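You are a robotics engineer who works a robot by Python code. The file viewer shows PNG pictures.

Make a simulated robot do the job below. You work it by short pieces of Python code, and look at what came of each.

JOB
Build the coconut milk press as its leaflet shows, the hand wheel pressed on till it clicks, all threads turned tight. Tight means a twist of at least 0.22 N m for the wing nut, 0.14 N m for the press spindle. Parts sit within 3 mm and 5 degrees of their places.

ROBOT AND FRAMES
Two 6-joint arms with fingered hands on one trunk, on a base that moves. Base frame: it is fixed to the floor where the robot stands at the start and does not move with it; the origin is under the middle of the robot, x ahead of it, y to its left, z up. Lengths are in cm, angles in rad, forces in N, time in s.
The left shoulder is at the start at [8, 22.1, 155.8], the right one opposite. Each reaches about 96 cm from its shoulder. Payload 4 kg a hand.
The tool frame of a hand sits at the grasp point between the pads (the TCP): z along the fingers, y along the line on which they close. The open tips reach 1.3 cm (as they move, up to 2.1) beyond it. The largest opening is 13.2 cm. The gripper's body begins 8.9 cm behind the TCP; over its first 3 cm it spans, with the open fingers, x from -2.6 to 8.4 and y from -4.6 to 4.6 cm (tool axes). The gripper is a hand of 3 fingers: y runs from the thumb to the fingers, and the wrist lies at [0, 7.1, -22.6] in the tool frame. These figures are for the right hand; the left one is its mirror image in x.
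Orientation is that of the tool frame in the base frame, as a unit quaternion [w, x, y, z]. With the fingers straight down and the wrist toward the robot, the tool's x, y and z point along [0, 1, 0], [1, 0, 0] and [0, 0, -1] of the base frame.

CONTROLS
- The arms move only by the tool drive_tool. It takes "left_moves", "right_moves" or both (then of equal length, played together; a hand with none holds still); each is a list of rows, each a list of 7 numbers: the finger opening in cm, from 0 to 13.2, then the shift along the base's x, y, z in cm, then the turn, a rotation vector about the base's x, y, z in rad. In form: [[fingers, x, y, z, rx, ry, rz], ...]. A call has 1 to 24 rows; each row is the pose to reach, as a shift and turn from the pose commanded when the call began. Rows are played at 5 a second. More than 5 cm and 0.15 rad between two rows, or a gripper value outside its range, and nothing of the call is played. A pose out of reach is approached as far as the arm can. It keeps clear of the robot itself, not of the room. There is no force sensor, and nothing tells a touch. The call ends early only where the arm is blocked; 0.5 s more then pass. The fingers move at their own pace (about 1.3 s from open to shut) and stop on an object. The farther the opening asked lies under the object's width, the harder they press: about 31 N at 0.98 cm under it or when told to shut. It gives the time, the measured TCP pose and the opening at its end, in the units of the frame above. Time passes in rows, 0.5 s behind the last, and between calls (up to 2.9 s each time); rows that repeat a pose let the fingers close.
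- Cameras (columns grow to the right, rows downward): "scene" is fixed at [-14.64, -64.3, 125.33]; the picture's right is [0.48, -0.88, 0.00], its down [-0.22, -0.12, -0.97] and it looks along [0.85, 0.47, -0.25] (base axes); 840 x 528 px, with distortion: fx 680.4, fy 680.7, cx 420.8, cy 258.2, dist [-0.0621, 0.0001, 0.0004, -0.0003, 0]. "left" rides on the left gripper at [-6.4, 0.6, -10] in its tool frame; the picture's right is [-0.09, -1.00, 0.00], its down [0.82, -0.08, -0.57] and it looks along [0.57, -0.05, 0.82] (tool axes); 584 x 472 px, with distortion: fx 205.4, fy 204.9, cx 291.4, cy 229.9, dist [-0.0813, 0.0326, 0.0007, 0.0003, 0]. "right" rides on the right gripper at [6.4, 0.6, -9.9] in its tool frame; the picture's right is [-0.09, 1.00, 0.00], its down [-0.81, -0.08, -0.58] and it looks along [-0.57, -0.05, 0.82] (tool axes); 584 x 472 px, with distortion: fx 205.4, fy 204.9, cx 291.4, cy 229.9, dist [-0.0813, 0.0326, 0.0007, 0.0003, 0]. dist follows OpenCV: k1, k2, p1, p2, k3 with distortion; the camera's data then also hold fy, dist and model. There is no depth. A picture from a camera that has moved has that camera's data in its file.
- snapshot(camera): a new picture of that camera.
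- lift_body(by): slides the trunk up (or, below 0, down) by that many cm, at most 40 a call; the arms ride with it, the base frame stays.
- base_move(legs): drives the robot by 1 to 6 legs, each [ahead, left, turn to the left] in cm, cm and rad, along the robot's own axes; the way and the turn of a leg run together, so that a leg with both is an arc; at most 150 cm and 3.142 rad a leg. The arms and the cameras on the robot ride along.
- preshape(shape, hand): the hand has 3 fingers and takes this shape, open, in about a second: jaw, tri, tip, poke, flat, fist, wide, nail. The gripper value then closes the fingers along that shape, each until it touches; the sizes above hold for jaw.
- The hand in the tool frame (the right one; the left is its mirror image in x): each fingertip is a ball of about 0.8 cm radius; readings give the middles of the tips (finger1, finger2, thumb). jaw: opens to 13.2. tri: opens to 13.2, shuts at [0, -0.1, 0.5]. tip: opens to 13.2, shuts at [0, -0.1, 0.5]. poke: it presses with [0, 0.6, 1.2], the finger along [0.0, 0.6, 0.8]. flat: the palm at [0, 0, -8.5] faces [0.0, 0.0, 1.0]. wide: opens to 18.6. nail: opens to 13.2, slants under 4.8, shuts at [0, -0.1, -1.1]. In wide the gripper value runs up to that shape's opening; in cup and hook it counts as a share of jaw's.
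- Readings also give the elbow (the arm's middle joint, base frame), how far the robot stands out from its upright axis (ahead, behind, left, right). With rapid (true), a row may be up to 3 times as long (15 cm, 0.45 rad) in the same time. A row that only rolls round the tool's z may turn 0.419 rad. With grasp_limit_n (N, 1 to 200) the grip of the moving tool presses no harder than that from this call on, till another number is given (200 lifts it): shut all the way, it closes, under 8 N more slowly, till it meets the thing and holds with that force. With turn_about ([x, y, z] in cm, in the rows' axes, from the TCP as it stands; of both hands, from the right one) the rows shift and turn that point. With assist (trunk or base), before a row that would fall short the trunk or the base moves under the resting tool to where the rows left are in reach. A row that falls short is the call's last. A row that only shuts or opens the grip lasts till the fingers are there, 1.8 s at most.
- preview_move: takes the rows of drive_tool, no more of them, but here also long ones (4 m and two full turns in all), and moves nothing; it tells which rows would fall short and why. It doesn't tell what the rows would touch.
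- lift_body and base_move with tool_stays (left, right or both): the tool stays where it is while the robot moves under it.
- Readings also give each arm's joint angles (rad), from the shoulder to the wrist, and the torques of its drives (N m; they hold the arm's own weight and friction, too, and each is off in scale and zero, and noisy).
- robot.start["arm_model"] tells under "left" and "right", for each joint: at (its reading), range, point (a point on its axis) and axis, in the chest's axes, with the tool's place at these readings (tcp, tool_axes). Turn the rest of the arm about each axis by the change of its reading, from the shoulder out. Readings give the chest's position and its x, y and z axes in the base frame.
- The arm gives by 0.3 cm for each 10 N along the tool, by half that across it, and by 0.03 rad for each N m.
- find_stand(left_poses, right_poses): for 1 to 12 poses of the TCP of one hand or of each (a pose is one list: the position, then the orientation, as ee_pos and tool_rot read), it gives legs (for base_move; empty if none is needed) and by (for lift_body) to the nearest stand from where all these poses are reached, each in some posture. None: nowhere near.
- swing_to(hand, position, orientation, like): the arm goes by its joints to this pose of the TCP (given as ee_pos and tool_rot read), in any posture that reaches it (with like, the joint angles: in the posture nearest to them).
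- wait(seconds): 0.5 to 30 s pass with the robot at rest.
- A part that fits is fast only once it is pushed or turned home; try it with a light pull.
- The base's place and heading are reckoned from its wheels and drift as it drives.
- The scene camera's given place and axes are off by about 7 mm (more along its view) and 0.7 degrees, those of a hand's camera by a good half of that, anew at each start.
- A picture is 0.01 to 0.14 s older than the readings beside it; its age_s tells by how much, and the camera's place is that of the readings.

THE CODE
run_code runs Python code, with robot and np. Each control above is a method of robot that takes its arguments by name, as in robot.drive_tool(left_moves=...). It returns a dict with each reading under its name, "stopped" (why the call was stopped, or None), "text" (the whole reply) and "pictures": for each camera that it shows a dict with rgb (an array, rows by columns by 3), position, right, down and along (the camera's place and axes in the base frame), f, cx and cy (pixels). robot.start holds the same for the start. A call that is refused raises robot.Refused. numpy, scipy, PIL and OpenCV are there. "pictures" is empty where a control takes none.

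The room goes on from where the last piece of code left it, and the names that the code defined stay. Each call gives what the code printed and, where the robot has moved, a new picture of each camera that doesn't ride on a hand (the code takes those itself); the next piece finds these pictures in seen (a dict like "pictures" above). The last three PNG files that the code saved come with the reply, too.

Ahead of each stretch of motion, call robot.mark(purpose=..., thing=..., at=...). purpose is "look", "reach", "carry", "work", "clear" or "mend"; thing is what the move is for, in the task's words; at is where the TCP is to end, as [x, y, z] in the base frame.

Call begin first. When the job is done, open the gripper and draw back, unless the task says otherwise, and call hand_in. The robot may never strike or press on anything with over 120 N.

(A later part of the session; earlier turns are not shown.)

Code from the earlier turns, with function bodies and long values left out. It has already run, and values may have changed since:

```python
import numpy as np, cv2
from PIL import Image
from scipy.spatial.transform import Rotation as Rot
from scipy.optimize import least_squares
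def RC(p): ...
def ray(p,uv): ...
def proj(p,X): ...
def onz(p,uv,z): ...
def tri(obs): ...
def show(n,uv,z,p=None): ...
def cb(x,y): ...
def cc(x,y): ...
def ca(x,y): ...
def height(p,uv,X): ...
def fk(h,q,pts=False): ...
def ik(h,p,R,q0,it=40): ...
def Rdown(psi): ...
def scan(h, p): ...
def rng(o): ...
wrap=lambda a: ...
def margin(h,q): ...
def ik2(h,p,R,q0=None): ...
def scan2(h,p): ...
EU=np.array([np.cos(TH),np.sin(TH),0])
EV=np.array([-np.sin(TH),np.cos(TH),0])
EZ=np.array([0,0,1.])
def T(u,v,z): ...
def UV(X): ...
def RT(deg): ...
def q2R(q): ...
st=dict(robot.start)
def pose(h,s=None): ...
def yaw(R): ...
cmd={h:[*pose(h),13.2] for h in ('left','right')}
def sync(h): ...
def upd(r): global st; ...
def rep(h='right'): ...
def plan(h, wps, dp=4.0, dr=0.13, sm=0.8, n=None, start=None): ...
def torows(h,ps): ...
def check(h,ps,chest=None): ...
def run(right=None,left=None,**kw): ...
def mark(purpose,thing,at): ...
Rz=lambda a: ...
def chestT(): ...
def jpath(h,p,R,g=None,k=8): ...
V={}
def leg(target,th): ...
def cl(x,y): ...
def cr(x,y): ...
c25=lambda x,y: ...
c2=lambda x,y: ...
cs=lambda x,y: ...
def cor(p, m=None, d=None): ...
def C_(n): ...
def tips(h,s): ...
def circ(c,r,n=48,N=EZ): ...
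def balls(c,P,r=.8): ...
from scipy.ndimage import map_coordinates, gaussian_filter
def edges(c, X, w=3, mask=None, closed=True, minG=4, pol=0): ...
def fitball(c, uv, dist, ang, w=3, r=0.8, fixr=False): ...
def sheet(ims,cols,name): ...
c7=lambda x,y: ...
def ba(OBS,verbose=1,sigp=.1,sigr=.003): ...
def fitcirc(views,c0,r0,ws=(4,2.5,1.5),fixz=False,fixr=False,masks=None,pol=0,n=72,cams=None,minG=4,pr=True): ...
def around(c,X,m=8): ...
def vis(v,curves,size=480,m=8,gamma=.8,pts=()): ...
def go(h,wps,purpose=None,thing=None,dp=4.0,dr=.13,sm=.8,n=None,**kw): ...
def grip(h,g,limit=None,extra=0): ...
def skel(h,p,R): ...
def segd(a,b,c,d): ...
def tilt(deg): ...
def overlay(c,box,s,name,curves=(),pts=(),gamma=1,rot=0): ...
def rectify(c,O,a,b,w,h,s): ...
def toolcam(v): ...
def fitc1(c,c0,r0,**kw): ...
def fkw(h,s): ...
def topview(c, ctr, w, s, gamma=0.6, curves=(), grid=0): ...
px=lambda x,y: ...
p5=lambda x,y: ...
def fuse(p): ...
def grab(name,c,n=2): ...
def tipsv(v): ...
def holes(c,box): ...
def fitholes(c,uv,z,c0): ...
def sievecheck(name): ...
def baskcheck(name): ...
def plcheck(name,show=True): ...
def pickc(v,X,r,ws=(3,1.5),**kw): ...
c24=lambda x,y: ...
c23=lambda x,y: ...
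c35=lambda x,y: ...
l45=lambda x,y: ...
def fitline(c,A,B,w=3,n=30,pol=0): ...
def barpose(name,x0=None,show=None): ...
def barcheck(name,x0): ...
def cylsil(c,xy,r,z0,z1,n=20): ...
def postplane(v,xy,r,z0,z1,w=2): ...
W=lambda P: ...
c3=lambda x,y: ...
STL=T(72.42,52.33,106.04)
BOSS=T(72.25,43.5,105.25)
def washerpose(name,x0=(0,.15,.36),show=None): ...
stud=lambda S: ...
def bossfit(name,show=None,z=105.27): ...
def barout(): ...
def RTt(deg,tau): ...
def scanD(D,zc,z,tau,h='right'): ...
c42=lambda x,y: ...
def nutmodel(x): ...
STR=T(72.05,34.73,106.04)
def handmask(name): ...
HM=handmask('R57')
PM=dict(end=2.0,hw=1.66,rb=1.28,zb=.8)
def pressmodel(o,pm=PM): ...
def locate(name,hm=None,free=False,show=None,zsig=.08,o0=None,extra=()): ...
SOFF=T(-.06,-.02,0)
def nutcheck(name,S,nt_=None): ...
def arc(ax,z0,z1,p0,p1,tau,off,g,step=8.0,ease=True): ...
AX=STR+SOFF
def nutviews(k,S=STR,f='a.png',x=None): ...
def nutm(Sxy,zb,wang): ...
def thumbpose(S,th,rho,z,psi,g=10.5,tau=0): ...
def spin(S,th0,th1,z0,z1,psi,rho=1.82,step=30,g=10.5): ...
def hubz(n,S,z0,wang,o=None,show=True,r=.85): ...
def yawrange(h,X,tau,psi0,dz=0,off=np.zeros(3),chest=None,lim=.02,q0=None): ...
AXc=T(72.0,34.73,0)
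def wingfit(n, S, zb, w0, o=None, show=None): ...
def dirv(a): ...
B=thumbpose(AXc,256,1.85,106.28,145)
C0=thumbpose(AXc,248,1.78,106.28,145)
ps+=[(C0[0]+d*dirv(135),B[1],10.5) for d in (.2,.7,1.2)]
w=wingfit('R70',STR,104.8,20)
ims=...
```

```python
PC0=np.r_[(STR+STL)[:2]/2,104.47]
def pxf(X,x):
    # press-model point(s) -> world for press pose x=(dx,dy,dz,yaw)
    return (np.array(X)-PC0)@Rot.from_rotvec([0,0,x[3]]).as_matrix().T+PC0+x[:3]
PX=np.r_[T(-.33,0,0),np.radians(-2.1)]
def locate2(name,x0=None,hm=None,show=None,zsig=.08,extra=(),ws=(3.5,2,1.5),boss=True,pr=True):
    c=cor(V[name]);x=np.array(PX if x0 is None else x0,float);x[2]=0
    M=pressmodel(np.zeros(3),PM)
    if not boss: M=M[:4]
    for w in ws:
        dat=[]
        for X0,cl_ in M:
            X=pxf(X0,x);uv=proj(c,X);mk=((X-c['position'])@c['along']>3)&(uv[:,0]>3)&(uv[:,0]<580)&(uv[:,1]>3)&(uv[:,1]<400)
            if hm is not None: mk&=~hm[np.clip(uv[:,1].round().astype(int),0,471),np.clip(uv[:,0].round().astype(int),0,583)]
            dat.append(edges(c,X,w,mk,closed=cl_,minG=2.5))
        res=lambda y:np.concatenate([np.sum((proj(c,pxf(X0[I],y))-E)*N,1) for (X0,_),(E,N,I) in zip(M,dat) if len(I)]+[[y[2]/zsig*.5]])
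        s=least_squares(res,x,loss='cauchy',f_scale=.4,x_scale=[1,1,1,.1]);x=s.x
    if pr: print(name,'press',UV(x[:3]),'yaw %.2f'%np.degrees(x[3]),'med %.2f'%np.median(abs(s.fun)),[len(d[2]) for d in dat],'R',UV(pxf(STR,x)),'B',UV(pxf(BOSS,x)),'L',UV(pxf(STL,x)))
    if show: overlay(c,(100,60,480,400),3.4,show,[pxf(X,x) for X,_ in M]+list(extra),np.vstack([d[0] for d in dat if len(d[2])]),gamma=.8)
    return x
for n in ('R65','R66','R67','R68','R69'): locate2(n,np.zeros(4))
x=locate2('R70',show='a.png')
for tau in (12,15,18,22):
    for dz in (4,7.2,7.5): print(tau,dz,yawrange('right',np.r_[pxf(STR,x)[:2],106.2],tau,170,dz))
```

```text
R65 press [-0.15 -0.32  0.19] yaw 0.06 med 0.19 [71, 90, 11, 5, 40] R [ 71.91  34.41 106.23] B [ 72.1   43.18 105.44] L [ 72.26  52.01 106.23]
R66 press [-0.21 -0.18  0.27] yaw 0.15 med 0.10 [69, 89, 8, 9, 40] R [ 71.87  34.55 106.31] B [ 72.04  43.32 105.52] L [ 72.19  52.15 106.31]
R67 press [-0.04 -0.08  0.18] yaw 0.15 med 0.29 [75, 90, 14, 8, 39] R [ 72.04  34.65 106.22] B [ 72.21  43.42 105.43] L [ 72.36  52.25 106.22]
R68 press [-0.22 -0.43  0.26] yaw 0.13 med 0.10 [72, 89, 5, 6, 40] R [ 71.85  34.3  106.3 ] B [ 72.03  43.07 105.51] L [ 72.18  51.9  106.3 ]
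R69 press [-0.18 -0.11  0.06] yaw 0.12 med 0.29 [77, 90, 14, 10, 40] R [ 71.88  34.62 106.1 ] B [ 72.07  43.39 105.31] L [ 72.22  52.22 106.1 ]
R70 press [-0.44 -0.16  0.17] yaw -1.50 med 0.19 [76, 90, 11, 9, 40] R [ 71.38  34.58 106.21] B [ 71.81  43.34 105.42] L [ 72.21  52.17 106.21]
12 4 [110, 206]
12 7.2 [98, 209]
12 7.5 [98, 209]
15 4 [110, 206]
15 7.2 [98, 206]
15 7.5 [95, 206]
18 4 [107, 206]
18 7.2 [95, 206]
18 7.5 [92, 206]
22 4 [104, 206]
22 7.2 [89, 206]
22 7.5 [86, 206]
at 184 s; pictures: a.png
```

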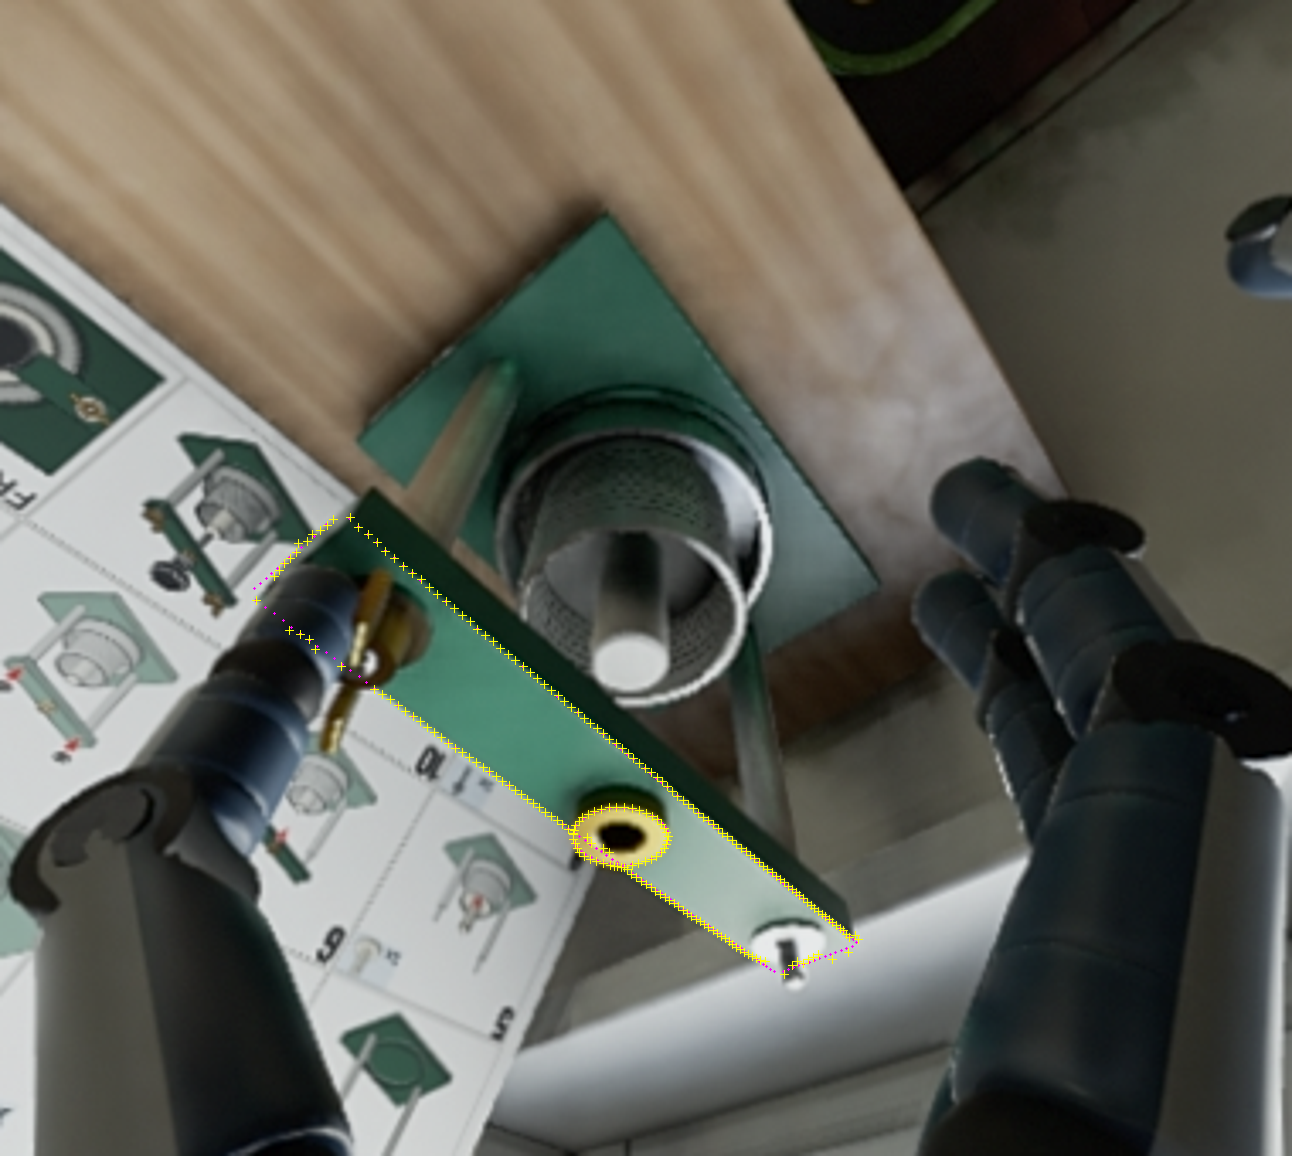

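```python
PM['hw']=1.70;PM['rb']=1.31
for n in ('R65','R66','R67','R68'): locate2(n,np.zeros(4),zsig=.04)
PX=locate2('R70',zsig=.04);PX[2]=0
def RL(psi,tau,sig): return RTt(psi,tau)@Rot.from_rotvec([0,np.radians(sig),0]).as_matrix()
gc=np.array([0,.26,.42])
def gpose(S,z,psi,tau,sig,g): 
    R=RL(psi,tau,sig);return (np.r_[S[:2],z]-R@gc,R,g)
A=pxf(STR,PX)+T(-.03,.05,0);print(UV(A))
p,R,_=gpose(A,105.8,120,8,-9,0)
for t in ([1.19,1,.5],[-1.19,1,.5],[0,-1.3,.3],[0,-2.1,.42]): print(UV(p+R@np.array(t))-np.r_[UV(A)[:2],0])
print(check('right',[gpose(A,105.8,ps_,8,-9,0) for ps_ in range(130,60,-5)])[0])
p0,R0,_=cmd['right']
H=gpose(A,106.2,122,8,-9,3.4)
ps=plan('right',[(p0+1.5*dirv(320)+[0,0,.25],R0,10.5),(H[0]+[0,0,.35],H[1],5.0),(H[0],H[1],3.4)],dp=1.2,dr=.11,sm=.5)
for p,R,g in ps:
    th=UV(p+R@np.array([0,-(g/2+.9),.42])-np.r_[A[:2],0]);f=UV(p+R@np.array([-1.2,(g/2+.8),.5])-np.r_[A[:2],0])
    print(g,'thumb',th,'rho %.2f ang %.0f'%(np.hypot(*th[:2]),np.degrees(np.arctan2(th[1],th[0]))%360),'finger',f)
print(check('right',ps)[0])
```

```text
R65 press [ 0.02 -0.15  0.  ] yaw 0.09 med 0.11 [73, 90, 8, 7, 40] R [ 72.08  34.58 106.04] B [ 72.27  43.35 105.25] L [ 72.42  52.18 106.04]
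R66 press [-0.02 -0.02  0.03] yaw 0.14 med 0.11 [71, 90, 14, 10, 40] R [ 72.05  34.71 106.07] B [ 72.23  43.48 105.28] L [ 72.38  52.31 106.07]
R67 press [ 0.04 -0.08  0.1 ] yaw 0.16 med 0.10 [72, 90, 14, 10, 40] R [ 72.12  34.65 106.14] B [ 72.29  43.42 105.35] L [ 72.44  52.25 106.14]
R68 press [ 0.03 -0.06 -0.11] yaw 0.11 med 0.10 [72, 90, 13, 6, 40] R [ 72.1   34.67 105.93] B [ 72.28  43.44 105.14] L [ 72.44  52.27 105.93]
R70 press [-0.24  0.05 -0.03] yaw -1.51 med 0.11 [77, 90, 11, 7, 40] R [ 71.57  34.79 106.01] B [ 72.01  43.55 105.22] L [ 72.41  52.37 106.01]
[ 71.54  34.84 106.04]
[ -1.39   0.09 105.64]
[  0.67   1.22 106.01]
[  0.76  -1.36 105.7 ]
[  1.17  -2.02 105.47]
[ 0.18  0.13  0.09  0.04  0.   -0.04 -0.09 -0.13 -0.17 -0.21 -0.25 -0.28 -0.31 -0.34]
10.5 thumb [ -0.68  -1.21 106.37] rho 1.39 ang 241 finger [ -9.98   6.77 106.29]
10.47 thumb [  0.06  -1.87 106.47] rho 1.87 ang 272 finger [ -9.08   6.26 106.45]
9.39 thumb [  0.37  -2.27 106.4 ] rho 2.30 ang 279 finger [ -7.39   5.74 106.61]
8.31 thumb [  0.68  -2.6  106.28] rho 2.69 ang 285 finger [ -5.63   5.25 106.76]
7.28 thumb [  1.01  -2.82 106.18] rho 3.00 ang 290 finger [ -4.01   4.69 106.89]
6.2 thumb [  1.41  -2.98 106.1 ] rho 3.30 ang 295 finger [ -2.34   4.01 106.99]
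5.11 thumb [  1.75  -2.99 105.95] rho 3.46 ang 300 finger [ -0.93   3.31 106.94]
3.4 thumb [  1.5  -2.4 105.8] rho 2.83 ang 302 finger [ -0.15   2.5  106.62]
[0.14 0.15 0.14 0.12 0.11 0.1  0.1  0.1 ]
at 184 s; pictures: none, as the robot has not moved
```

```python
def marg(h,ps,dz=0,sh=np.zeros(3)):
    C,c=chestT();return check(h,ps,(C,c+[0,0,dz]+sh))[0]
for dz in (0,7.2):
    for tau in (3,8,13):
        for sig in (-12,-6,0,6,12):
            print(dz,tau,sig,marg('right',[gpose(A,105.8,p_,tau,sig,0) for p_ in (140,130,120,110,100,90,80)],dz))
```

```text
0 3 -12 [ 0.31  0.21  0.11  0.02 -0.08 -0.17 -0.26]
0 3 -6 [ 0.25  0.15  0.06 -0.03 -0.12 -0.21 -0.29]
0 3 0 [ 0.19  0.1   0.01 -0.07 -0.16 -0.24 -0.31]
0 3 6 [ 0.15  0.06 -0.02 -0.11 -0.19 -0.26 -0.33]
0 3 12 [ 0.12  0.03 -0.05 -0.13 -0.2  -0.27 -0.33]
0 8 -12 [ 0.29  0.21  0.12  0.03 -0.06 -0.15 -0.23]
0 8 -6 [ 0.23  0.15  0.06 -0.02 -0.11 -0.19 -0.26]
0 8 0 [ 0.18  0.1   0.02 -0.06 -0.14 -0.22 -0.29]
0 8 6 [ 0.14  0.06 -0.02 -0.1  -0.17 -0.24 -0.31]
0 8 12 [ 0.11  0.03 -0.04 -0.12 -0.19 -0.26 -0.32]
0 13 -12 [ 0.28  0.2   0.12  0.04 -0.04 -0.12 -0.2 ]
0 13 -6 [ 0.22  0.14  0.07 -0.01 -0.09 -0.16 -0.23]
0 13 0 [ 0.17  0.1   0.02 -0.05 -0.13 -0.19 -0.26]
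0 13 6 [ 0.13  0.06 -0.01 -0.09 -0.16 -0.22 -0.28]
0 13 12 [ 0.1   0.03 -0.04 -0.11 -0.18 -0.24 -0.3 ]
7.2 3 -12 [ 0.47  0.36  0.26  0.16  0.07 -0.02 -0.1 ]
7.2 3 -6 [ 0.4   0.3   0.21  0.12  0.03 -0.05 -0.12]
7.2 3 0 [ 0.34  0.25  0.16  0.08 -0.   -0.07 -0.14]
7.2 3 6 [ 0.3   0.22  0.13  0.05 -0.02 -0.08 -0.14]
7.2 3 12 [ 0.27  0.19  0.12  0.04 -0.02 -0.08 -0.13]
7.2 8 -12 [ 0.46  0.37  0.27  0.18  0.09  0.01 -0.07]
7.2 8 -6 [ 0.39  0.31  0.22  0.13  0.05 -0.02 -0.09]
7.2 8 0 [ 0.34  0.26  0.18  0.1   0.02 -0.05 -0.11]
7.2 8 6 [ 0.3   0.22  0.14  0.07 -0.   -0.07 -0.12]
7.2 8 12 [ 0.27  0.2   0.13  0.06 -0.01 -0.07 -0.13]
7.2 13 -12 [ 0.45  0.37  0.29  0.2   0.12  0.04 -0.03]
7.2 13 -6 [ 0.39  0.31  0.23  0.16  0.08  0.01 -0.06]
7.2 13 0 [ 0.34  0.26  0.19  0.12  0.04 -0.02 -0.08]
7.2 13 6 [ 0.3   0.23  0.16  0.09  0.02 -0.04 -0.1 ]
7.2 13 12 [ 0.28  0.21  0.14  0.07  0.01 -0.05 -0.11]
at 184 s; pictures: none, as the robot has not moved
```

```python
H=gpose(A,106.25,122,10,-9,3.4)
ps=plan('right',[(p0+1.5*dirv(320)+[0,0,.25],R0,10.5),(H[0]+[0,0,.35],H[1],5.0),(H[0],H[1],3.4)],dp=1.2,dr=.11,sm=.5)
print(check('right',ps)[0])
mark('reach','wing nut',ps[-1][0]);run(right=ps);rep()
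z0=st['chest position'][2]
r=upd(robot.lift_body(by=7.2,tool_stays='right'));print(st['chest position'],st['trunk travel left (down, up)']);cmd['left'][0]=cmd['left'][0]+[0,0,7.2];rep();rep('left')
print(robot.preview_move(right_moves=[[3.4,0,0,0,0,0,0]])['text'],cmd['right'][0]+np.array(st['right_fingertips'])@cmd['right'][1].T)
for n,c in (('R71','right'),('S71','scene'),('L71','left')): grab(n,c,3)
PX=locate2('R71',zsig=.04);o=PX.copy();PX[2]=0
print([UV(t) for t in tipsv('R71')])
A1=pxf(STR,o)+T(-.03,.05,0)
nutviews(71,S=A1,x=nutm(A1,104.8+o[2],30))
```

```text
[0.14 0.15 0.14 0.12 0.11 0.1  0.09 0.1 ]
right t 186.0 uvz [ 71.7   34.61 106.62] yaw 121.9 err [0.04 0.09 0.01] roterr(deg) [ 0.13  0.08 -0.14] open 3.46 q [-0.73  0.41  0.    1.61 -0.58 -1.92 -1.56]
[27.38, 15.86, 158.01] [-83.6, 0.4]
right t 187.8 uvz [ 71.65  34.55 106.52] yaw 121.9 err [-0.01  0.03 -0.09] roterr(deg) [ 0.13  0.08 -0.14] open 3.29 q [-0.73  0.36  0.    1.47 -0.55 -1.76 -1.46]
left t 187.8 uvz [ 51.71  48.04 110.45] yaw -88.4 err [ 0.21  0.04 -0.05] roterr(deg) [-0.02  0.1  -0.2 ] open 13.21 q [-0.35 -0.69  0.    2.48 -0.8  -1.65 -1.13]
every row is in reach
right fingertips at the last pose, as now bent (base frame): [[77.1, 13.0, 106.3], [79.5, 13.5, 106.6], [79.5, 8.3, 105.7]] [[ 77.18  12.94 106.26]
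 [ 79.43  13.4  106.75]
 [ 79.48   8.34 105.79]]
R71 press [-0.35  0.07  0.02] yaw -1.41 med 0.25 [36, 59, 13, 6, 12] R [ 71.49  34.81 106.06] B [ 71.9   43.57 105.27] L [ 72.29  52.4  106.06]
[array([ 69.4 ,  36.18, 106.23]), array([ 71.4 ,  37.31, 106.72]), array([ 73.  ,  32.5 , 105.75])]
at 188 s; pictures: scene, a.png
```

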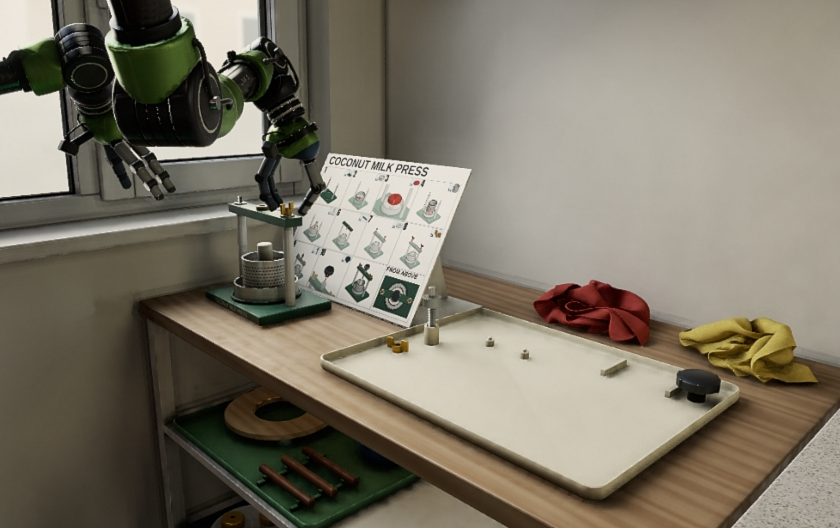

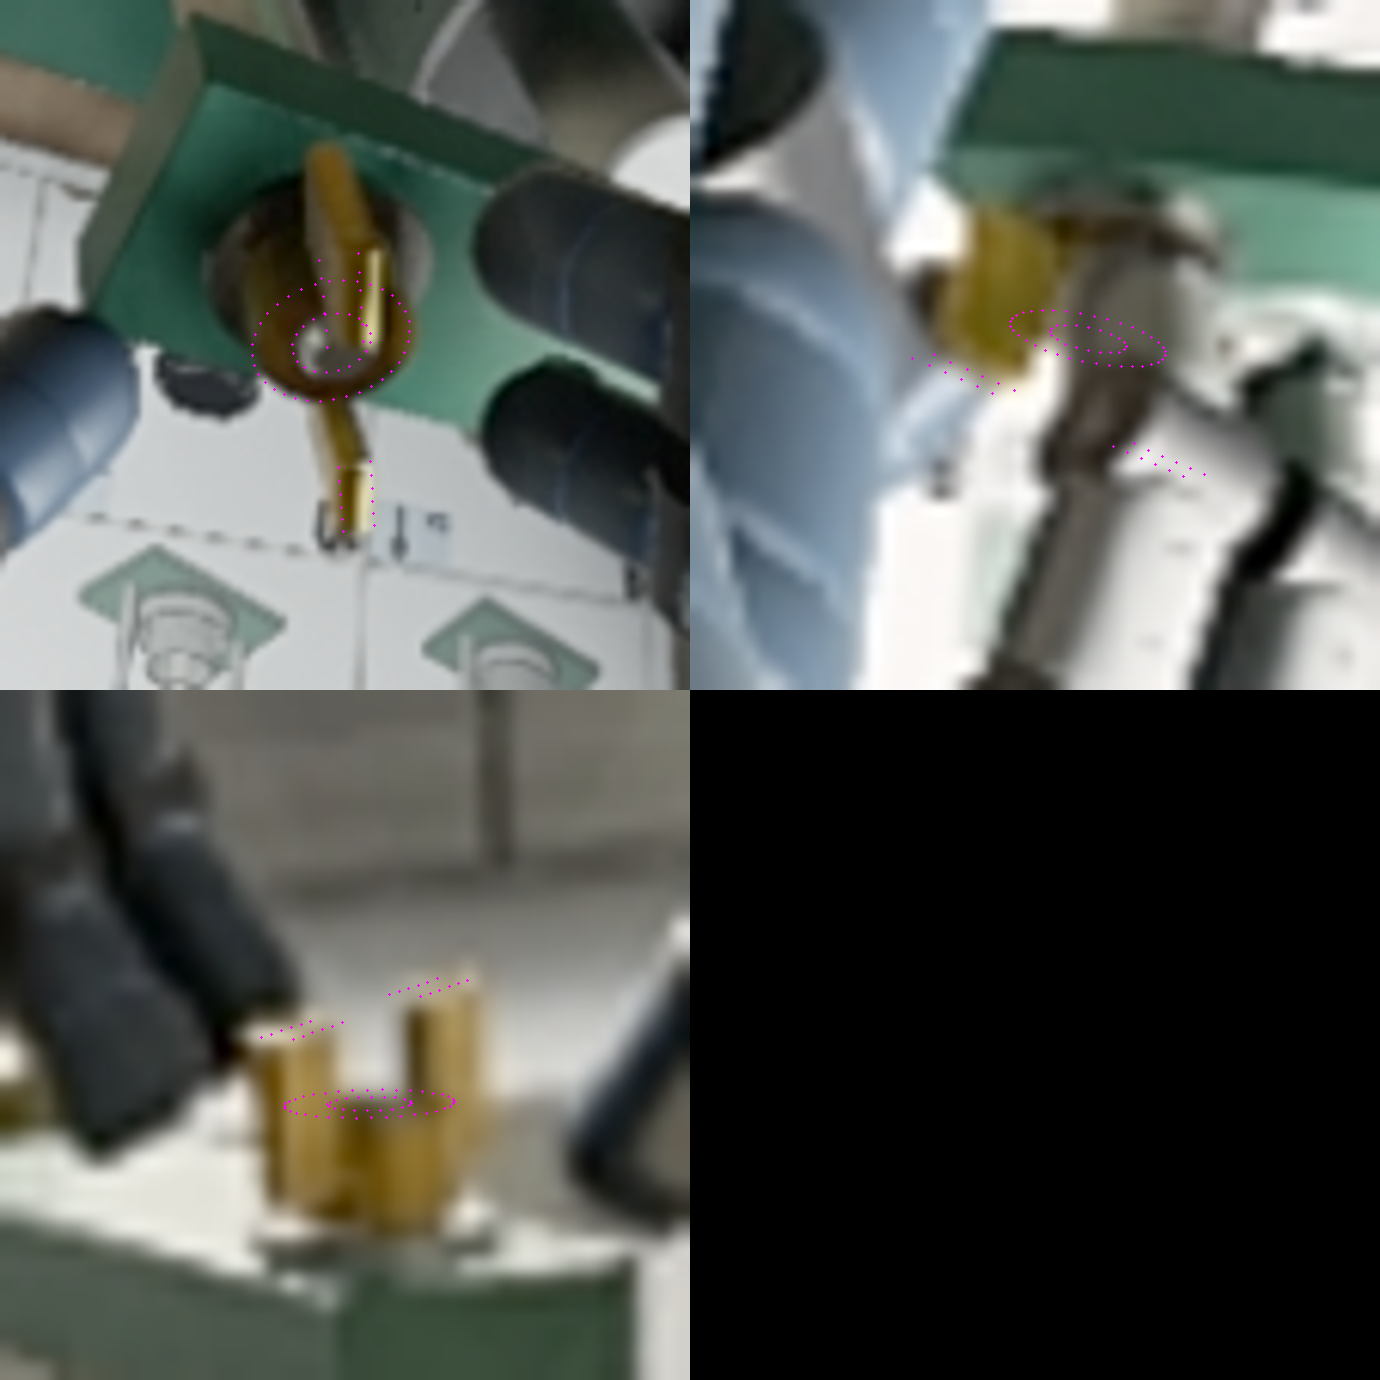

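```python
A=T(71.48,34.84,0)
ps=[gpose(A,106.1,121,10,-9,2.4),gpose(A,105.88,120,10,-9,1.8),gpose(A,105.82,119,10,-9,1.2)]+[gpose(A,105.8,119,10,-9,0)]*3
print(check('right',ps)[0])
mark('reach','wing nut',ps[-1][0]);run(right=ps,grasp_limit_n=200);rep();print(st['right_fingertips'],st['right_joint torques'])
grab('R72','right',3);grab('S72','scene',3)
ps=[gpose(A,105.8,p_,10,-9,0) for p_ in (116,111,106,101,96,93)]
print(check('right',ps)[0])
ok=abs(st['right_opening']-1)<.4 and np.linalg.norm(pose('right')[0]-cmd['right'][0])<.45
if ok:
    mark('work','wing nut',ps[-1][0]);run(right=ps);rep();print(st['right_fingertips'],st['right_joint torques'])
    grab('R73','right',3);grab('S73','scene',3)
ims=[]
for k in ((72,73) if ok else (72,)):
    for v in 'RS':
        c=C_(v+str(k));b=around(c,[circ(np.r_[A[:2],104.5],2.6,8),circ(np.r_[A[:2],107.5],2.6,8)],2);ims.append(overlay(c,b,690/max(b[2]-b[0],b[3]-b[1]),None,nutmodel(nutm(A,104.8,29)),gamma=.6))
sheet(ims,2,'a.png')
```

```text
[0.24 0.24 0.23 0.23 0.23 0.23]
right t 189.7 uvz [ 71.63  34.48 106.33] yaw 118.7 err [ 0.05 -0.04  0.17] roterr(deg) [-0.13 -0.22 -0.3 ] open 1.34 q [-0.74  0.37  0.    1.46 -0.56 -1.78 -1.41]
[[1.16, 1.24, 0.43], [-1.14, 1.09, 0.37], [0.05, -0.6, -0.14]] [0.51, 16.16, 0.04, 6.98, 0.21, 0.05, 0.04]
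[0.21 0.16 0.12 0.08 0.04 0.01]
right t 191.5 uvz [ 71.27  34.41 106.3 ] yaw 93.4 err [-0.17 -0.1   0.14] roterr(deg) [-0.2  -0.32  0.35] open 1.29 q [-0.76  0.42  0.    1.39 -0.54 -2.   -0.99]
[[1.14, 0.88, 0.43], [-1.24, 1.56, 0.54], [0.01, -0.61, -0.09]] [1.75, 16.26, 0.17, 7.12, 0.05, 0.31, 0.27]
at 191 s; pictures: scene, a.png
```

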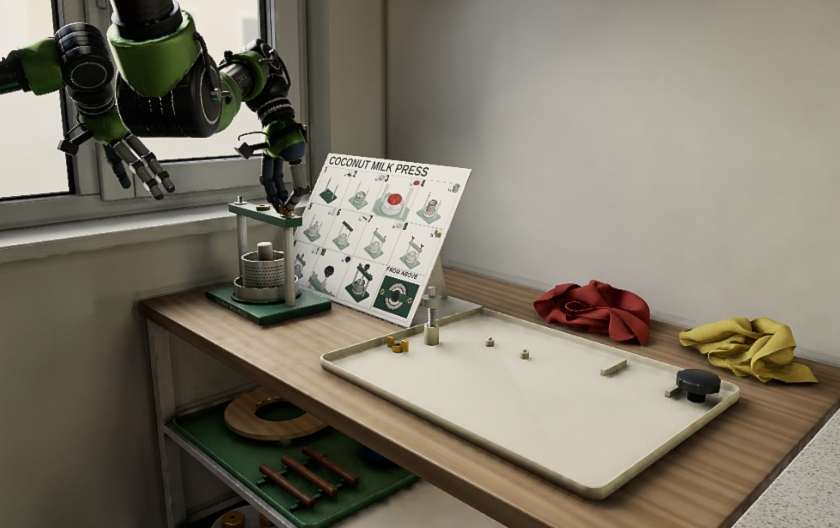

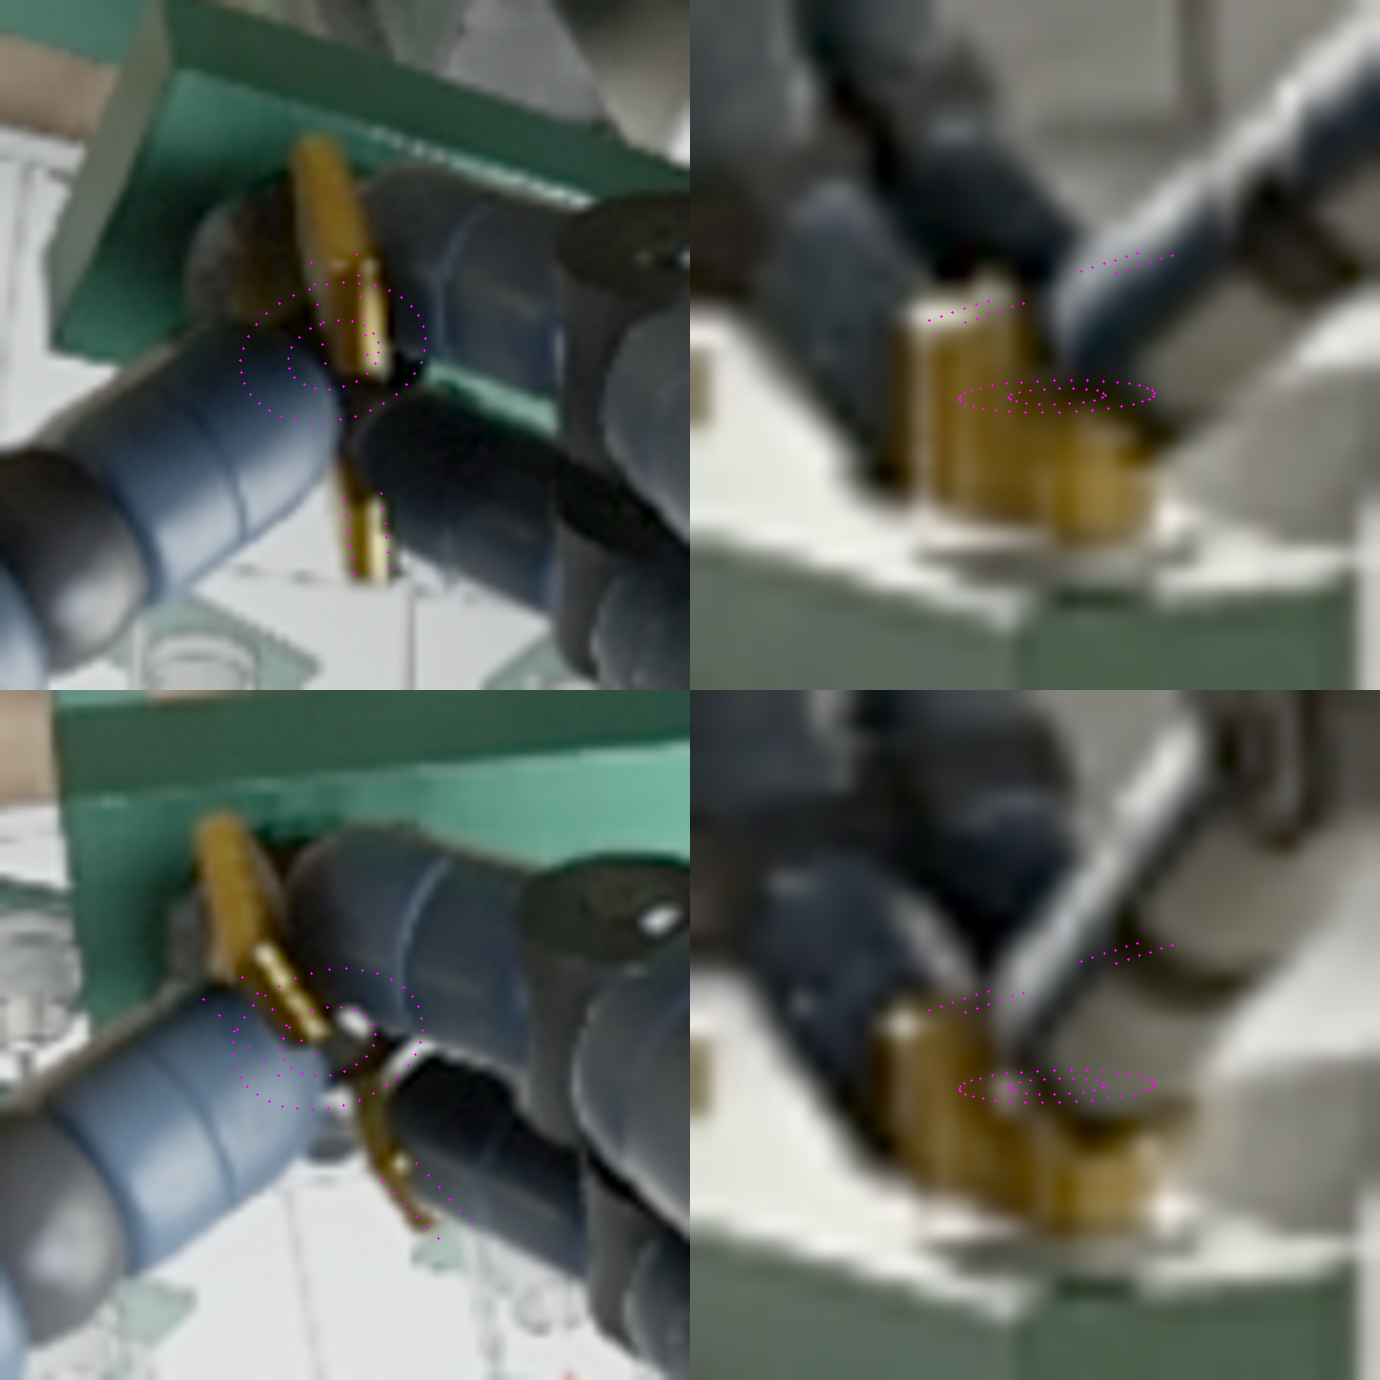

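```python
q=np.array(st['right_joint angles']);t,Rc,P,Ax=fk('right',q,True)
for i in range(7): print(i+1,'axis in tool',Rc.T@Ax[i],'point in tool',Rc.T@(P[i]-t))
prev=None
for k in range(30,74):
    n='R%d'%k
    if n in V:
        s=V[n]['st'];q=np.array(s['right_joint angles']);p,R=V[n]['tool']
        print(n,s['t'],'q',q[[4,5,6]],'dq',(q-prev)[[4,5,6]] if prev is not None else '', 'tq',np.array(s['right_joint torques'])[[0,1,3,4,5,6]],'g',s['right_opening'],'down in tool',(R.T@[0,0,-1])[:2]);prev=q
for i in range(4): print(robot.snapshot(camera='right').get('right_joint torques'))
```

```text
1 axis in tool [ 0.16 -0.17  0.97] point in tool [ 32.98 -19.64 -72.54]
2 axis in tool [-0.65 -0.76 -0.02] point in tool [ 34.64 -21.38 -62.46]
3 axis in tool [0. 0. 0.] point in tool [ 32.9  -20.24 -51.41]
4 axis in tool [-0.65 -0.76 -0.02] point in tool [ 26.01 -15.14 -26.31]
5 axis in tool [-0.76  0.65 -0.  ] point in tool [ 17.64  -8.08 -22.53]
6 axis in tool [-0.55 -0.64 -0.54] point in tool [ -0.     7.07 -22.56]
7 axis in tool [-0.   -0.64  0.77] point in tool [  0.     2.57 -17.2 ]
R30 82.6 q [-0.7  -1.74 -1.59] dq  tq [ 1.   19.77  7.21 -0.24  0.08 -0.05] g 2.11 down in tool [ 0. -0.]
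R31 85.5 q [-0.71 -1.75 -1.6 ] dq [-0.   -0.01 -0.01] tq [ 1.39 21.1   8.79 -0.58 -0.12 -0.07] g 5.47 down in tool [ 0. -0.]
R32 90.9 q [-0.43 -1.96 -0.68] dq [ 0.28 -0.21  0.91] tq [ 1.65 16.19  7.57 -0.31 -0.48 -0.1 ] g 5.95 down in tool [ 0. -0.]
R33 94.3 q [-0.28 -1.9  -0.41] dq [0.15 0.06 0.28] tq [ 1.11 17.95  7.38 -0.1  -0.5  -0.07] g 3.14 down in tool [0. 0.]
R34 95.9 q [-0.42 -1.96 -0.68] dq [-0.15 -0.06 -0.27] tq [ 0.2  18.84 11.04 -0.75 -0.93  0.  ] g 3.05 down in tool [-0.  0.]
R35 103.3 q [-0.53 -1.36 -2.27] dq [-0.11  0.6  -1.59] tq [ 1.23 23.22 12.54 -0.7   0.48 -0.04] g 3.03 down in tool [0. 0.]
R36 104.5 q [-0.51 -1.34 -2.26] dq [0.02 0.02 0.  ] tq [ 1.77 23.68 12.17 -0.72  0.45 -0.07] g 3.0 down in tool [ 0.02 -0.  ]
R37 105.7 q [-0.52 -1.32 -2.25] dq [-0.    0.02  0.01] tq [ 2.19 24.39 12.04 -1.    0.63 -0.02] g 3.01 down in tool [ 0.03 -0.  ]
R38 107.3 q [-0.53 -1.26 -2.22] dq [-0.01  0.06  0.03] tq [ 1.57 19.29  8.32 -0.51  0.51  0.05] g 3.05 down in tool [ 0.03 -0.  ]
R39 115.2 q [-0.45 -1.03 -2.4 ] dq [ 0.07  0.23 -0.18] tq [ 1.45 16.42  8.58 -0.3   0.24 -0.05] g 4.24 down in tool [-0. -0.]
R40 116.4 q [-0.49 -0.93 -2.33] dq [-0.04  0.1   0.07] tq [ 1.88 17.32  9.   -0.42  0.27 -0.01] g 3.6 down in tool [-0. -0.]
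R41 118.0 q [-0.49 -0.93 -2.33] dq [0. 0. 0.] tq [ 1.25 17.48  8.89 -0.4   0.18 -0.1 ] g 1.71 down in tool [-0. -0.]
R42 119.5 q [-0.45 -1.04 -2.4 ] dq [ 0.04 -0.11 -0.07] tq [ 1.19 17.34  8.88 -0.25  0.14 -0.12] g 1.67 down in tool [-0.  0.]
R43 125.2 q [-0.55 -1.36 -2.2 ] dq [-0.1  -0.32  0.19] tq [ 0.81 22.01  9.23 -0.47  0.02 -0.14] g 1.64 down in tool [ 0.   -0.01]
R44 126.5 q [-0.56 -1.34 -2.19] dq [-0.01  0.02  0.02] tq [ 1.03 22.52  8.4  -0.49  0.3  -0.01] g 1.64 down in tool [ 0.   -0.01]
R45 127.2 q [-0.56 -1.33 -2.18] dq [-0.    0.01  0.01] tq [ 1.44 22.97  8.87 -0.56  0.43  0.  ] g 1.64 down in tool [ 0.   -0.01]
R46 129.2 q [-0.55 -1.4  -2.22] dq [ 0.01 -0.06 -0.04] tq [ 1.28 23.61  8.11 -0.51  0.02 -0.15] g 4.25 down in tool [ 0.01 -0.01]
R47 133.7 q [-0.69 -1.32 -1.74] dq [-0.14  0.08  0.48] tq [ 0.88 18.15  9.59 -0.59 -0.05 -0.02] g 4.04 down in tool [ 0. -0.]
R48 135.7 q [-0.7  -1.25 -1.68] dq [-0.02  0.07  0.06] tq [ 0.48 19.25  7.93 -0.53 -0.19 -0.05] g 3.39 down in tool [ 0. -0.]
R49 137.3 q [-0.7  -1.25 -1.68] dq [ 0. -0.  0.] tq [ 0.76 18.7   8.36 -0.44 -0.02 -0.05] g 1.74 down in tool [ 0. -0.]
R50 141.8 q [-0.45 -1.5  -2.49] dq [ 0.25 -0.25 -0.81] tq [ 0.92 16.12  8.47 -0.35  0.3  -0.02] g 1.72 down in tool [ 0. -0.]
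R51 142.9 q [-0.45 -1.48 -2.48] dq [0.   0.02 0.01] tq [ 0.56 15.33  7.98 -0.34  0.41  0.02] g 1.63 down in tool [0. 0.]
R52 144.1 q [-0.45 -1.48 -2.48] dq [0. 0. 0.] tq [ 2.4  16.4   8.87 -0.48  0.25 -0.14] g 1.62 down in tool [0. 0.]
R53 144.9 q [-0.45 -1.47 -2.48] dq [0.   0.01 0.  ] tq [ 1.68 14.84  8.18 -0.8   0.25 -0.15] g 1.61 down in tool [0. 0.]
R54 146.9 q [-0.45 -1.54 -2.51] dq [ 0.   -0.07 -0.04] tq [ 1.16 16.9   8.65 -0.35  0.15 -0.13] g 4.21 down in tool [0. 0.]
R55 151.1 q [-0.32 -1.05 -2.6 ] dq [ 0.13  0.49 -0.08] tq [ 0.4  15.56  8.36 -0.31  0.3  -0.03] g 3.53 down in tool [ 0.   -0.06]
R56 152.4 q [-0.33 -0.97 -2.56] dq [-0.02  0.08  0.04] tq [ 1.09 14.52  8.65 -0.38  0.24  0.01] g 2.39 down in tool [ 0.   -0.06]
R57 154.4 q [-0.34 -0.96 -2.56] dq [-0.    0.01  0.  ] tq [ 0.78 12.77  7.47 -0.29 -0.02 -0.03] g 1.11 down in tool [ 0.   -0.05]
R58 159.6 q [-0.2  -1.47 -2.84] dq [ 0.13 -0.5  -0.28] tq [ 1.7  16.48  8.56 -0.12  0.2  -0.08] g 1.07 down in tool [ 0.   -0.06]
R59 160.6 q [-0.2  -1.45 -2.84] dq [-0.    0.02  0.  ] tq [ 0.81 15.84  8.09 -0.2   0.33 -0.1 ] g 1.07 down in tool [ 0.   -0.06]
R60 161.7 q [-0.2  -1.44 -2.83] dq [0.   0.01 0.  ] tq [ 1.73 15.51  8.39 -0.31  0.27 -0.07] g 1.07 down in tool [ 0.   -0.06]
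R61 162.5 q [-0.2  -1.43 -2.83] dq [-0.    0.01  0.  ] tq [ 1.11 16.63  8.15 -0.17  0.33  0.01] g 1.06 down in tool [ 0.   -0.06]
R62 163.2 q [-0.2  -1.42 -2.83] dq [0.   0.01 0.  ] tq [ 1.22 11.64  5.3  -0.19 -0.12 -0.11] g 1.15 down in tool [ 0.   -0.05]
R63 166.0 q [-0.7  -2.01 -1.58] dq [-0.49 -0.59  1.25] tq [ 1.16 18.54  6.88 -0.02  0.5   0.21] g 1.08 down in tool [ 0.01 -0.05]
R64 166.0 q [-0.7  -2.01 -1.58] dq [0. 0. 0.] tq [ 1.16 18.54  6.88 -0.02  0.5   0.21] g 1.08 down in tool [ 0.01 -0.05]
R65 168.0 q [-0.73 -1.87 -1.93] dq [-0.04  0.14 -0.35] tq [ 1.09 15.98  8.47 -0.62 -0.09 -0.12] g 10.45 down in tool [ 0. -0.]
R66 170.1 q [-0.73 -1.85 -1.87] dq [0.01 0.02 0.06] tq [ 2.48 18.7   8.66 -1.    0.42 -0.1 ] g 10.4 down in tool [ 0. -0.]
R67 175.6 q [-0.73 -1.85 -1.87] dq [0.   0.01 0.  ] tq [ 2.94 18.64  8.49 -1.16  0.47 -0.06] g 10.22 down in tool [ 0. -0.]
R68 180.0 q [-0.72 -1.83 -1.92] dq [ 0.01  0.02 -0.05] tq [ 0.65 17.25  7.6  -0.61 -0.46 -0.2 ] g 10.51 down in tool [ 0. -0.]
R69 181.9 q [-0.75 -1.9  -1.85] dq [-0.03 -0.07  0.06] tq [-11.84  24.61   9.59   4.49   2.38   0.3 ] g 10.71 down in tool [-0.  0.]
R70 183.8 q [-0.74 -1.88 -1.9 ] dq [ 0.01  0.02 -0.04] tq [-4.08 17.48  7.88  1.61  0.03  0.01] g 10.42 down in tool [0. 0.]
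R71 187.8 q [-0.55 -1.76 -1.46] dq [0.19 0.11 0.43] tq [ 1.1  16.47  8.41 -0.47 -0.09 -0.16] g 3.29 down in tool [ 0.15 -0.18]
R72 189.7 q [-0.56 -1.78 -1.41] dq [-0.01 -0.02  0.05] tq [ 0.51 16.16  6.98  0.21  0.05  0.04] g 1.34 down in tool [ 0.16 -0.17]
R73 191.5 q [-0.54 -2.   -0.99] dq [ 0.02 -0.22  0.42] tq [ 1.75 16.26  7.12  0.05  0.31  0.27] g 1.29 down in tool [ 0.16 -0.17]
None
None
None
None
at 191 s; pictures: none, as the robot has not moved
```

```python
C,c=chestT()
qd=np.array(st['right_joint angles'])
def m1(h,p,R,sh,dz,q0=None):
    q=qd if q0 is None else q0
    cc=c+sh+[0,0,dz];q,e,m=ik(h,C.T@(p-cc),C.T@R,q,200);return m if e<.1 else -9
for du,dv in ((0,0),(-3,0),(-5,0),(-7,0),(-3,-3),(0,-5),(-4,-6)):
    sh=T(du,dv,0)
    print('shift',du,dv,'54grip',marg('right',[gpose(A,106.3,p_,3,-4,0) for p_ in (110,100,90,80,70,60)],0,sh),
      'nut1',marg('right',[(T(73.4,8.2,87.9),RTt(p_,3),0) for p_ in (90,60,30,9)],0,sh)[-1:],
      '\n    left stud',[(dz,yawrange('right',np.r_[STL[:2],106.5],3,180,chest=(C,c+sh+[0,0,dz]))) for dz in (0,-5,-10,-15)],
      'boss',[(dz,yawrange('right',np.r_[BOSS[:2],107],3,180,chest=(C,c+sh+[0,0,dz]))) for dz in (0,-5,-10)])
```

```text
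shift 0 0 54grip [ 0.08 -0.   -0.08 -0.15 -0.21 -0.25] nut1 [0.16] 
    left stud [(0, [153, 222]), (-5, [132, 219]), (-10, [117, 219]), (-15, [105, 219])] boss [(0, [57, 216]), (-5, [111, 213]), (-10, [123, 213])]
shift -3 0 54grip [ 0.14  0.06 -0.02 -0.08 -0.14 -0.18] nut1 [0.18] 
    left stud [(0, [171, 219]), (-5, [150, 219]), (-10, [135, 219]), (-15, [123, 216])] boss [(0, [99, 213]), (-5, [90, 213]), (-10, [114, 210])]
shift -5 0 54grip [ 0.18  0.1   0.03 -0.03 -0.08 -0.12] nut1 [-9.] 
    left stud [(0, None), (-5, [165, 216]), (-10, [147, 216]), (-15, [138, 216])] boss [(0, [114, 213]), (-5, [93, 210]), (-10, [105, 210])]
shift -7 0 54grip [ 0.23  0.15  0.08  0.03 -0.01 -0.04] nut1 [-9.] 
    left stud [(0, None), (-5, [177, 216]), (-10, [162, 216]), (-15, [150, 216])] boss [(0, [129, 210]), (-5, [108, 210]), (-10, [90, 210])]
shift -3 -3 54grip [ 0.16  0.08  0.01 -0.05 -0.09 -0.12] nut1 [-9.] 
    left stud [(0, None), (-5, [177, 219]), (-10, [159, 219]), (-15, [147, 219])] boss [(0, [123, 216]), (-5, [102, 213]), (-10, [102, 213])]
shift 0 -5 54grip [ 0.11  0.03 -0.04 -0.09 -0.14 -0.17] nut1 [0.2] 
    left stud [(0, None), (-5, [174, 222]), (-10, [159, 222]), (-15, [147, 222])] boss [(0, [120, 219]), (-5, [96, 216]), (-10, [114, 216])]
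shift -4 -6 54grip [0.21 0.14 0.09 0.06 0.05 0.09] nut1 [-9.] 
    left stud [(0, None), (-5, None), (-10, None), (-15, [180, 222])] boss [(0, [153, 216]), (-5, [132, 216]), (-10, [117, 216])]
at 191 s; pictures: none, as the robot has not moved
```

```python
for tau in (0,3,8):
    print(tau,'left hand: right stud',yawrange('left',np.r_[A[:2],106.5],tau,250),'boss',yawrange('left',np.r_[BOSS[:2],107],tau,250),'left stud',yawrange('left',np.r_[STL[:2],106.5],tau,250))
q0=np.array([-0.73,0.36,0,1.47,0.55,-1.4,2.3])
for tau in (3,8): print('right other side, left stud',[yawrange('right',np.r_[STL[:2],106.5],tau,270,dz,q0=q0) for dz in (0,-4,-8)],'boss',yawrange('right',np.r_[BOSS[:2],107],tau,270,q0=q0))
c=C_('R73');x=locate2('R73',zsig=.04,hm=HM)
A1=pxf(STR,x)+T(-.03,.05,0)
b=around(c,[circ(np.r_[A[:2],104.5],2.2,8),circ(np.r_[A[:2],107.5],2.2,8)],2)
sheet([overlay(c,b,690/max(b[2]-b[0],b[3]-b[1]),None,nutmodel(nutm(A1,104.8+x[2],w))[2:],gamma=.55) for w in (26,20)],2,'a.png')
```

```text
0 left hand: right stud [175, 262] boss [187, 271] left stud [199, 286]
3 left hand: right stud [175, 262] boss [187, 271] left stud [199, 286]
8 left hand: right stud [175, 265] boss [187, 274] left stud [199, 286]
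right other side, left stud [[237, 306], [237, 321], [240, 333]] boss [234, 390]
right other side, left stud [[237, 303], [237, 327], [240, 348]] boss [234, 363]
R73 press [-0.39  0.02 -0.08] yaw -1.53 med 0.11 [48, 81, 1, 11, 40] R [ 71.42  34.75 105.96] B [ 71.86  43.51 105.17] L [ 72.26  52.34 105.96]
at 191 s; pictures: a.png
```

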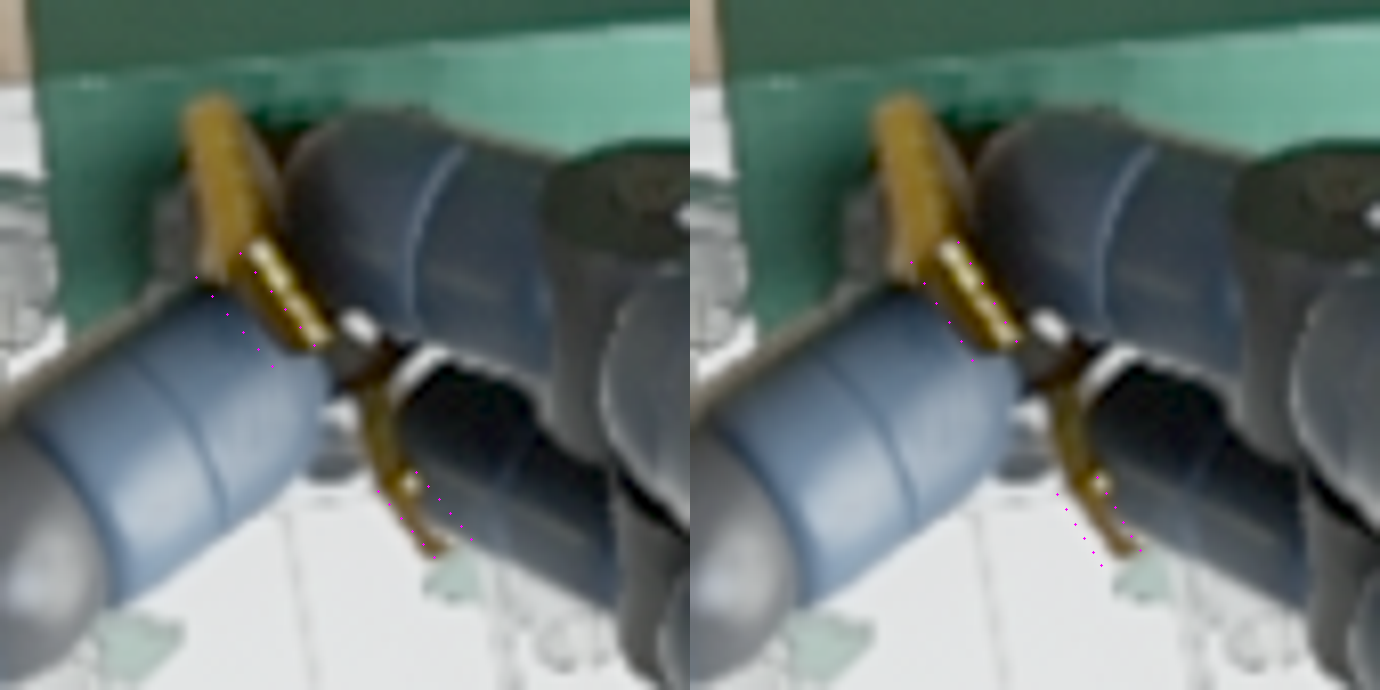

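```python
def toolplane(view,toolview,x=0,ys=(-9,9),zs=(-16,2),s=36,gamma=.6):
    c=C_(view);p,R=V[toolview]['tool']
    yy,zz=np.meshgrid(np.arange(ys[0],ys[1],1/s),np.arange(zs[0],zs[1],1/s))
    X=p+np.stack([np.full(yy.size,x),yy.ravel(),zz.ravel()],1)@R.T
    uv=proj(c,X).astype(np.float32)
    im=cv2.remap((255*(c['rgb']/255.)**gamma).astype(np.uint8),uv[:,0].reshape(yy.shape),uv[:,1].reshape(yy.shape),cv2.INTER_CUBIC)
    for y in range(ys[0],ys[1]):
        for z in range(zs[0],zs[1]): cv2.circle(im,((y-ys[0])*s,(z-zs[0])*s),3 if (y%5==0 and z%5==0) else 1,(255,255,0) if y==0 or z==0 else (255,0,255),-1)
    return Image.fromarray(im)
sheet([toolplane('S64','R64',0),toolplane('S71','R71',0),toolplane('S64','R64',1.2),toolplane('S71','R71',1.2)],2,'a.png')
```

```text
at 191 s; pictures: a.png
```

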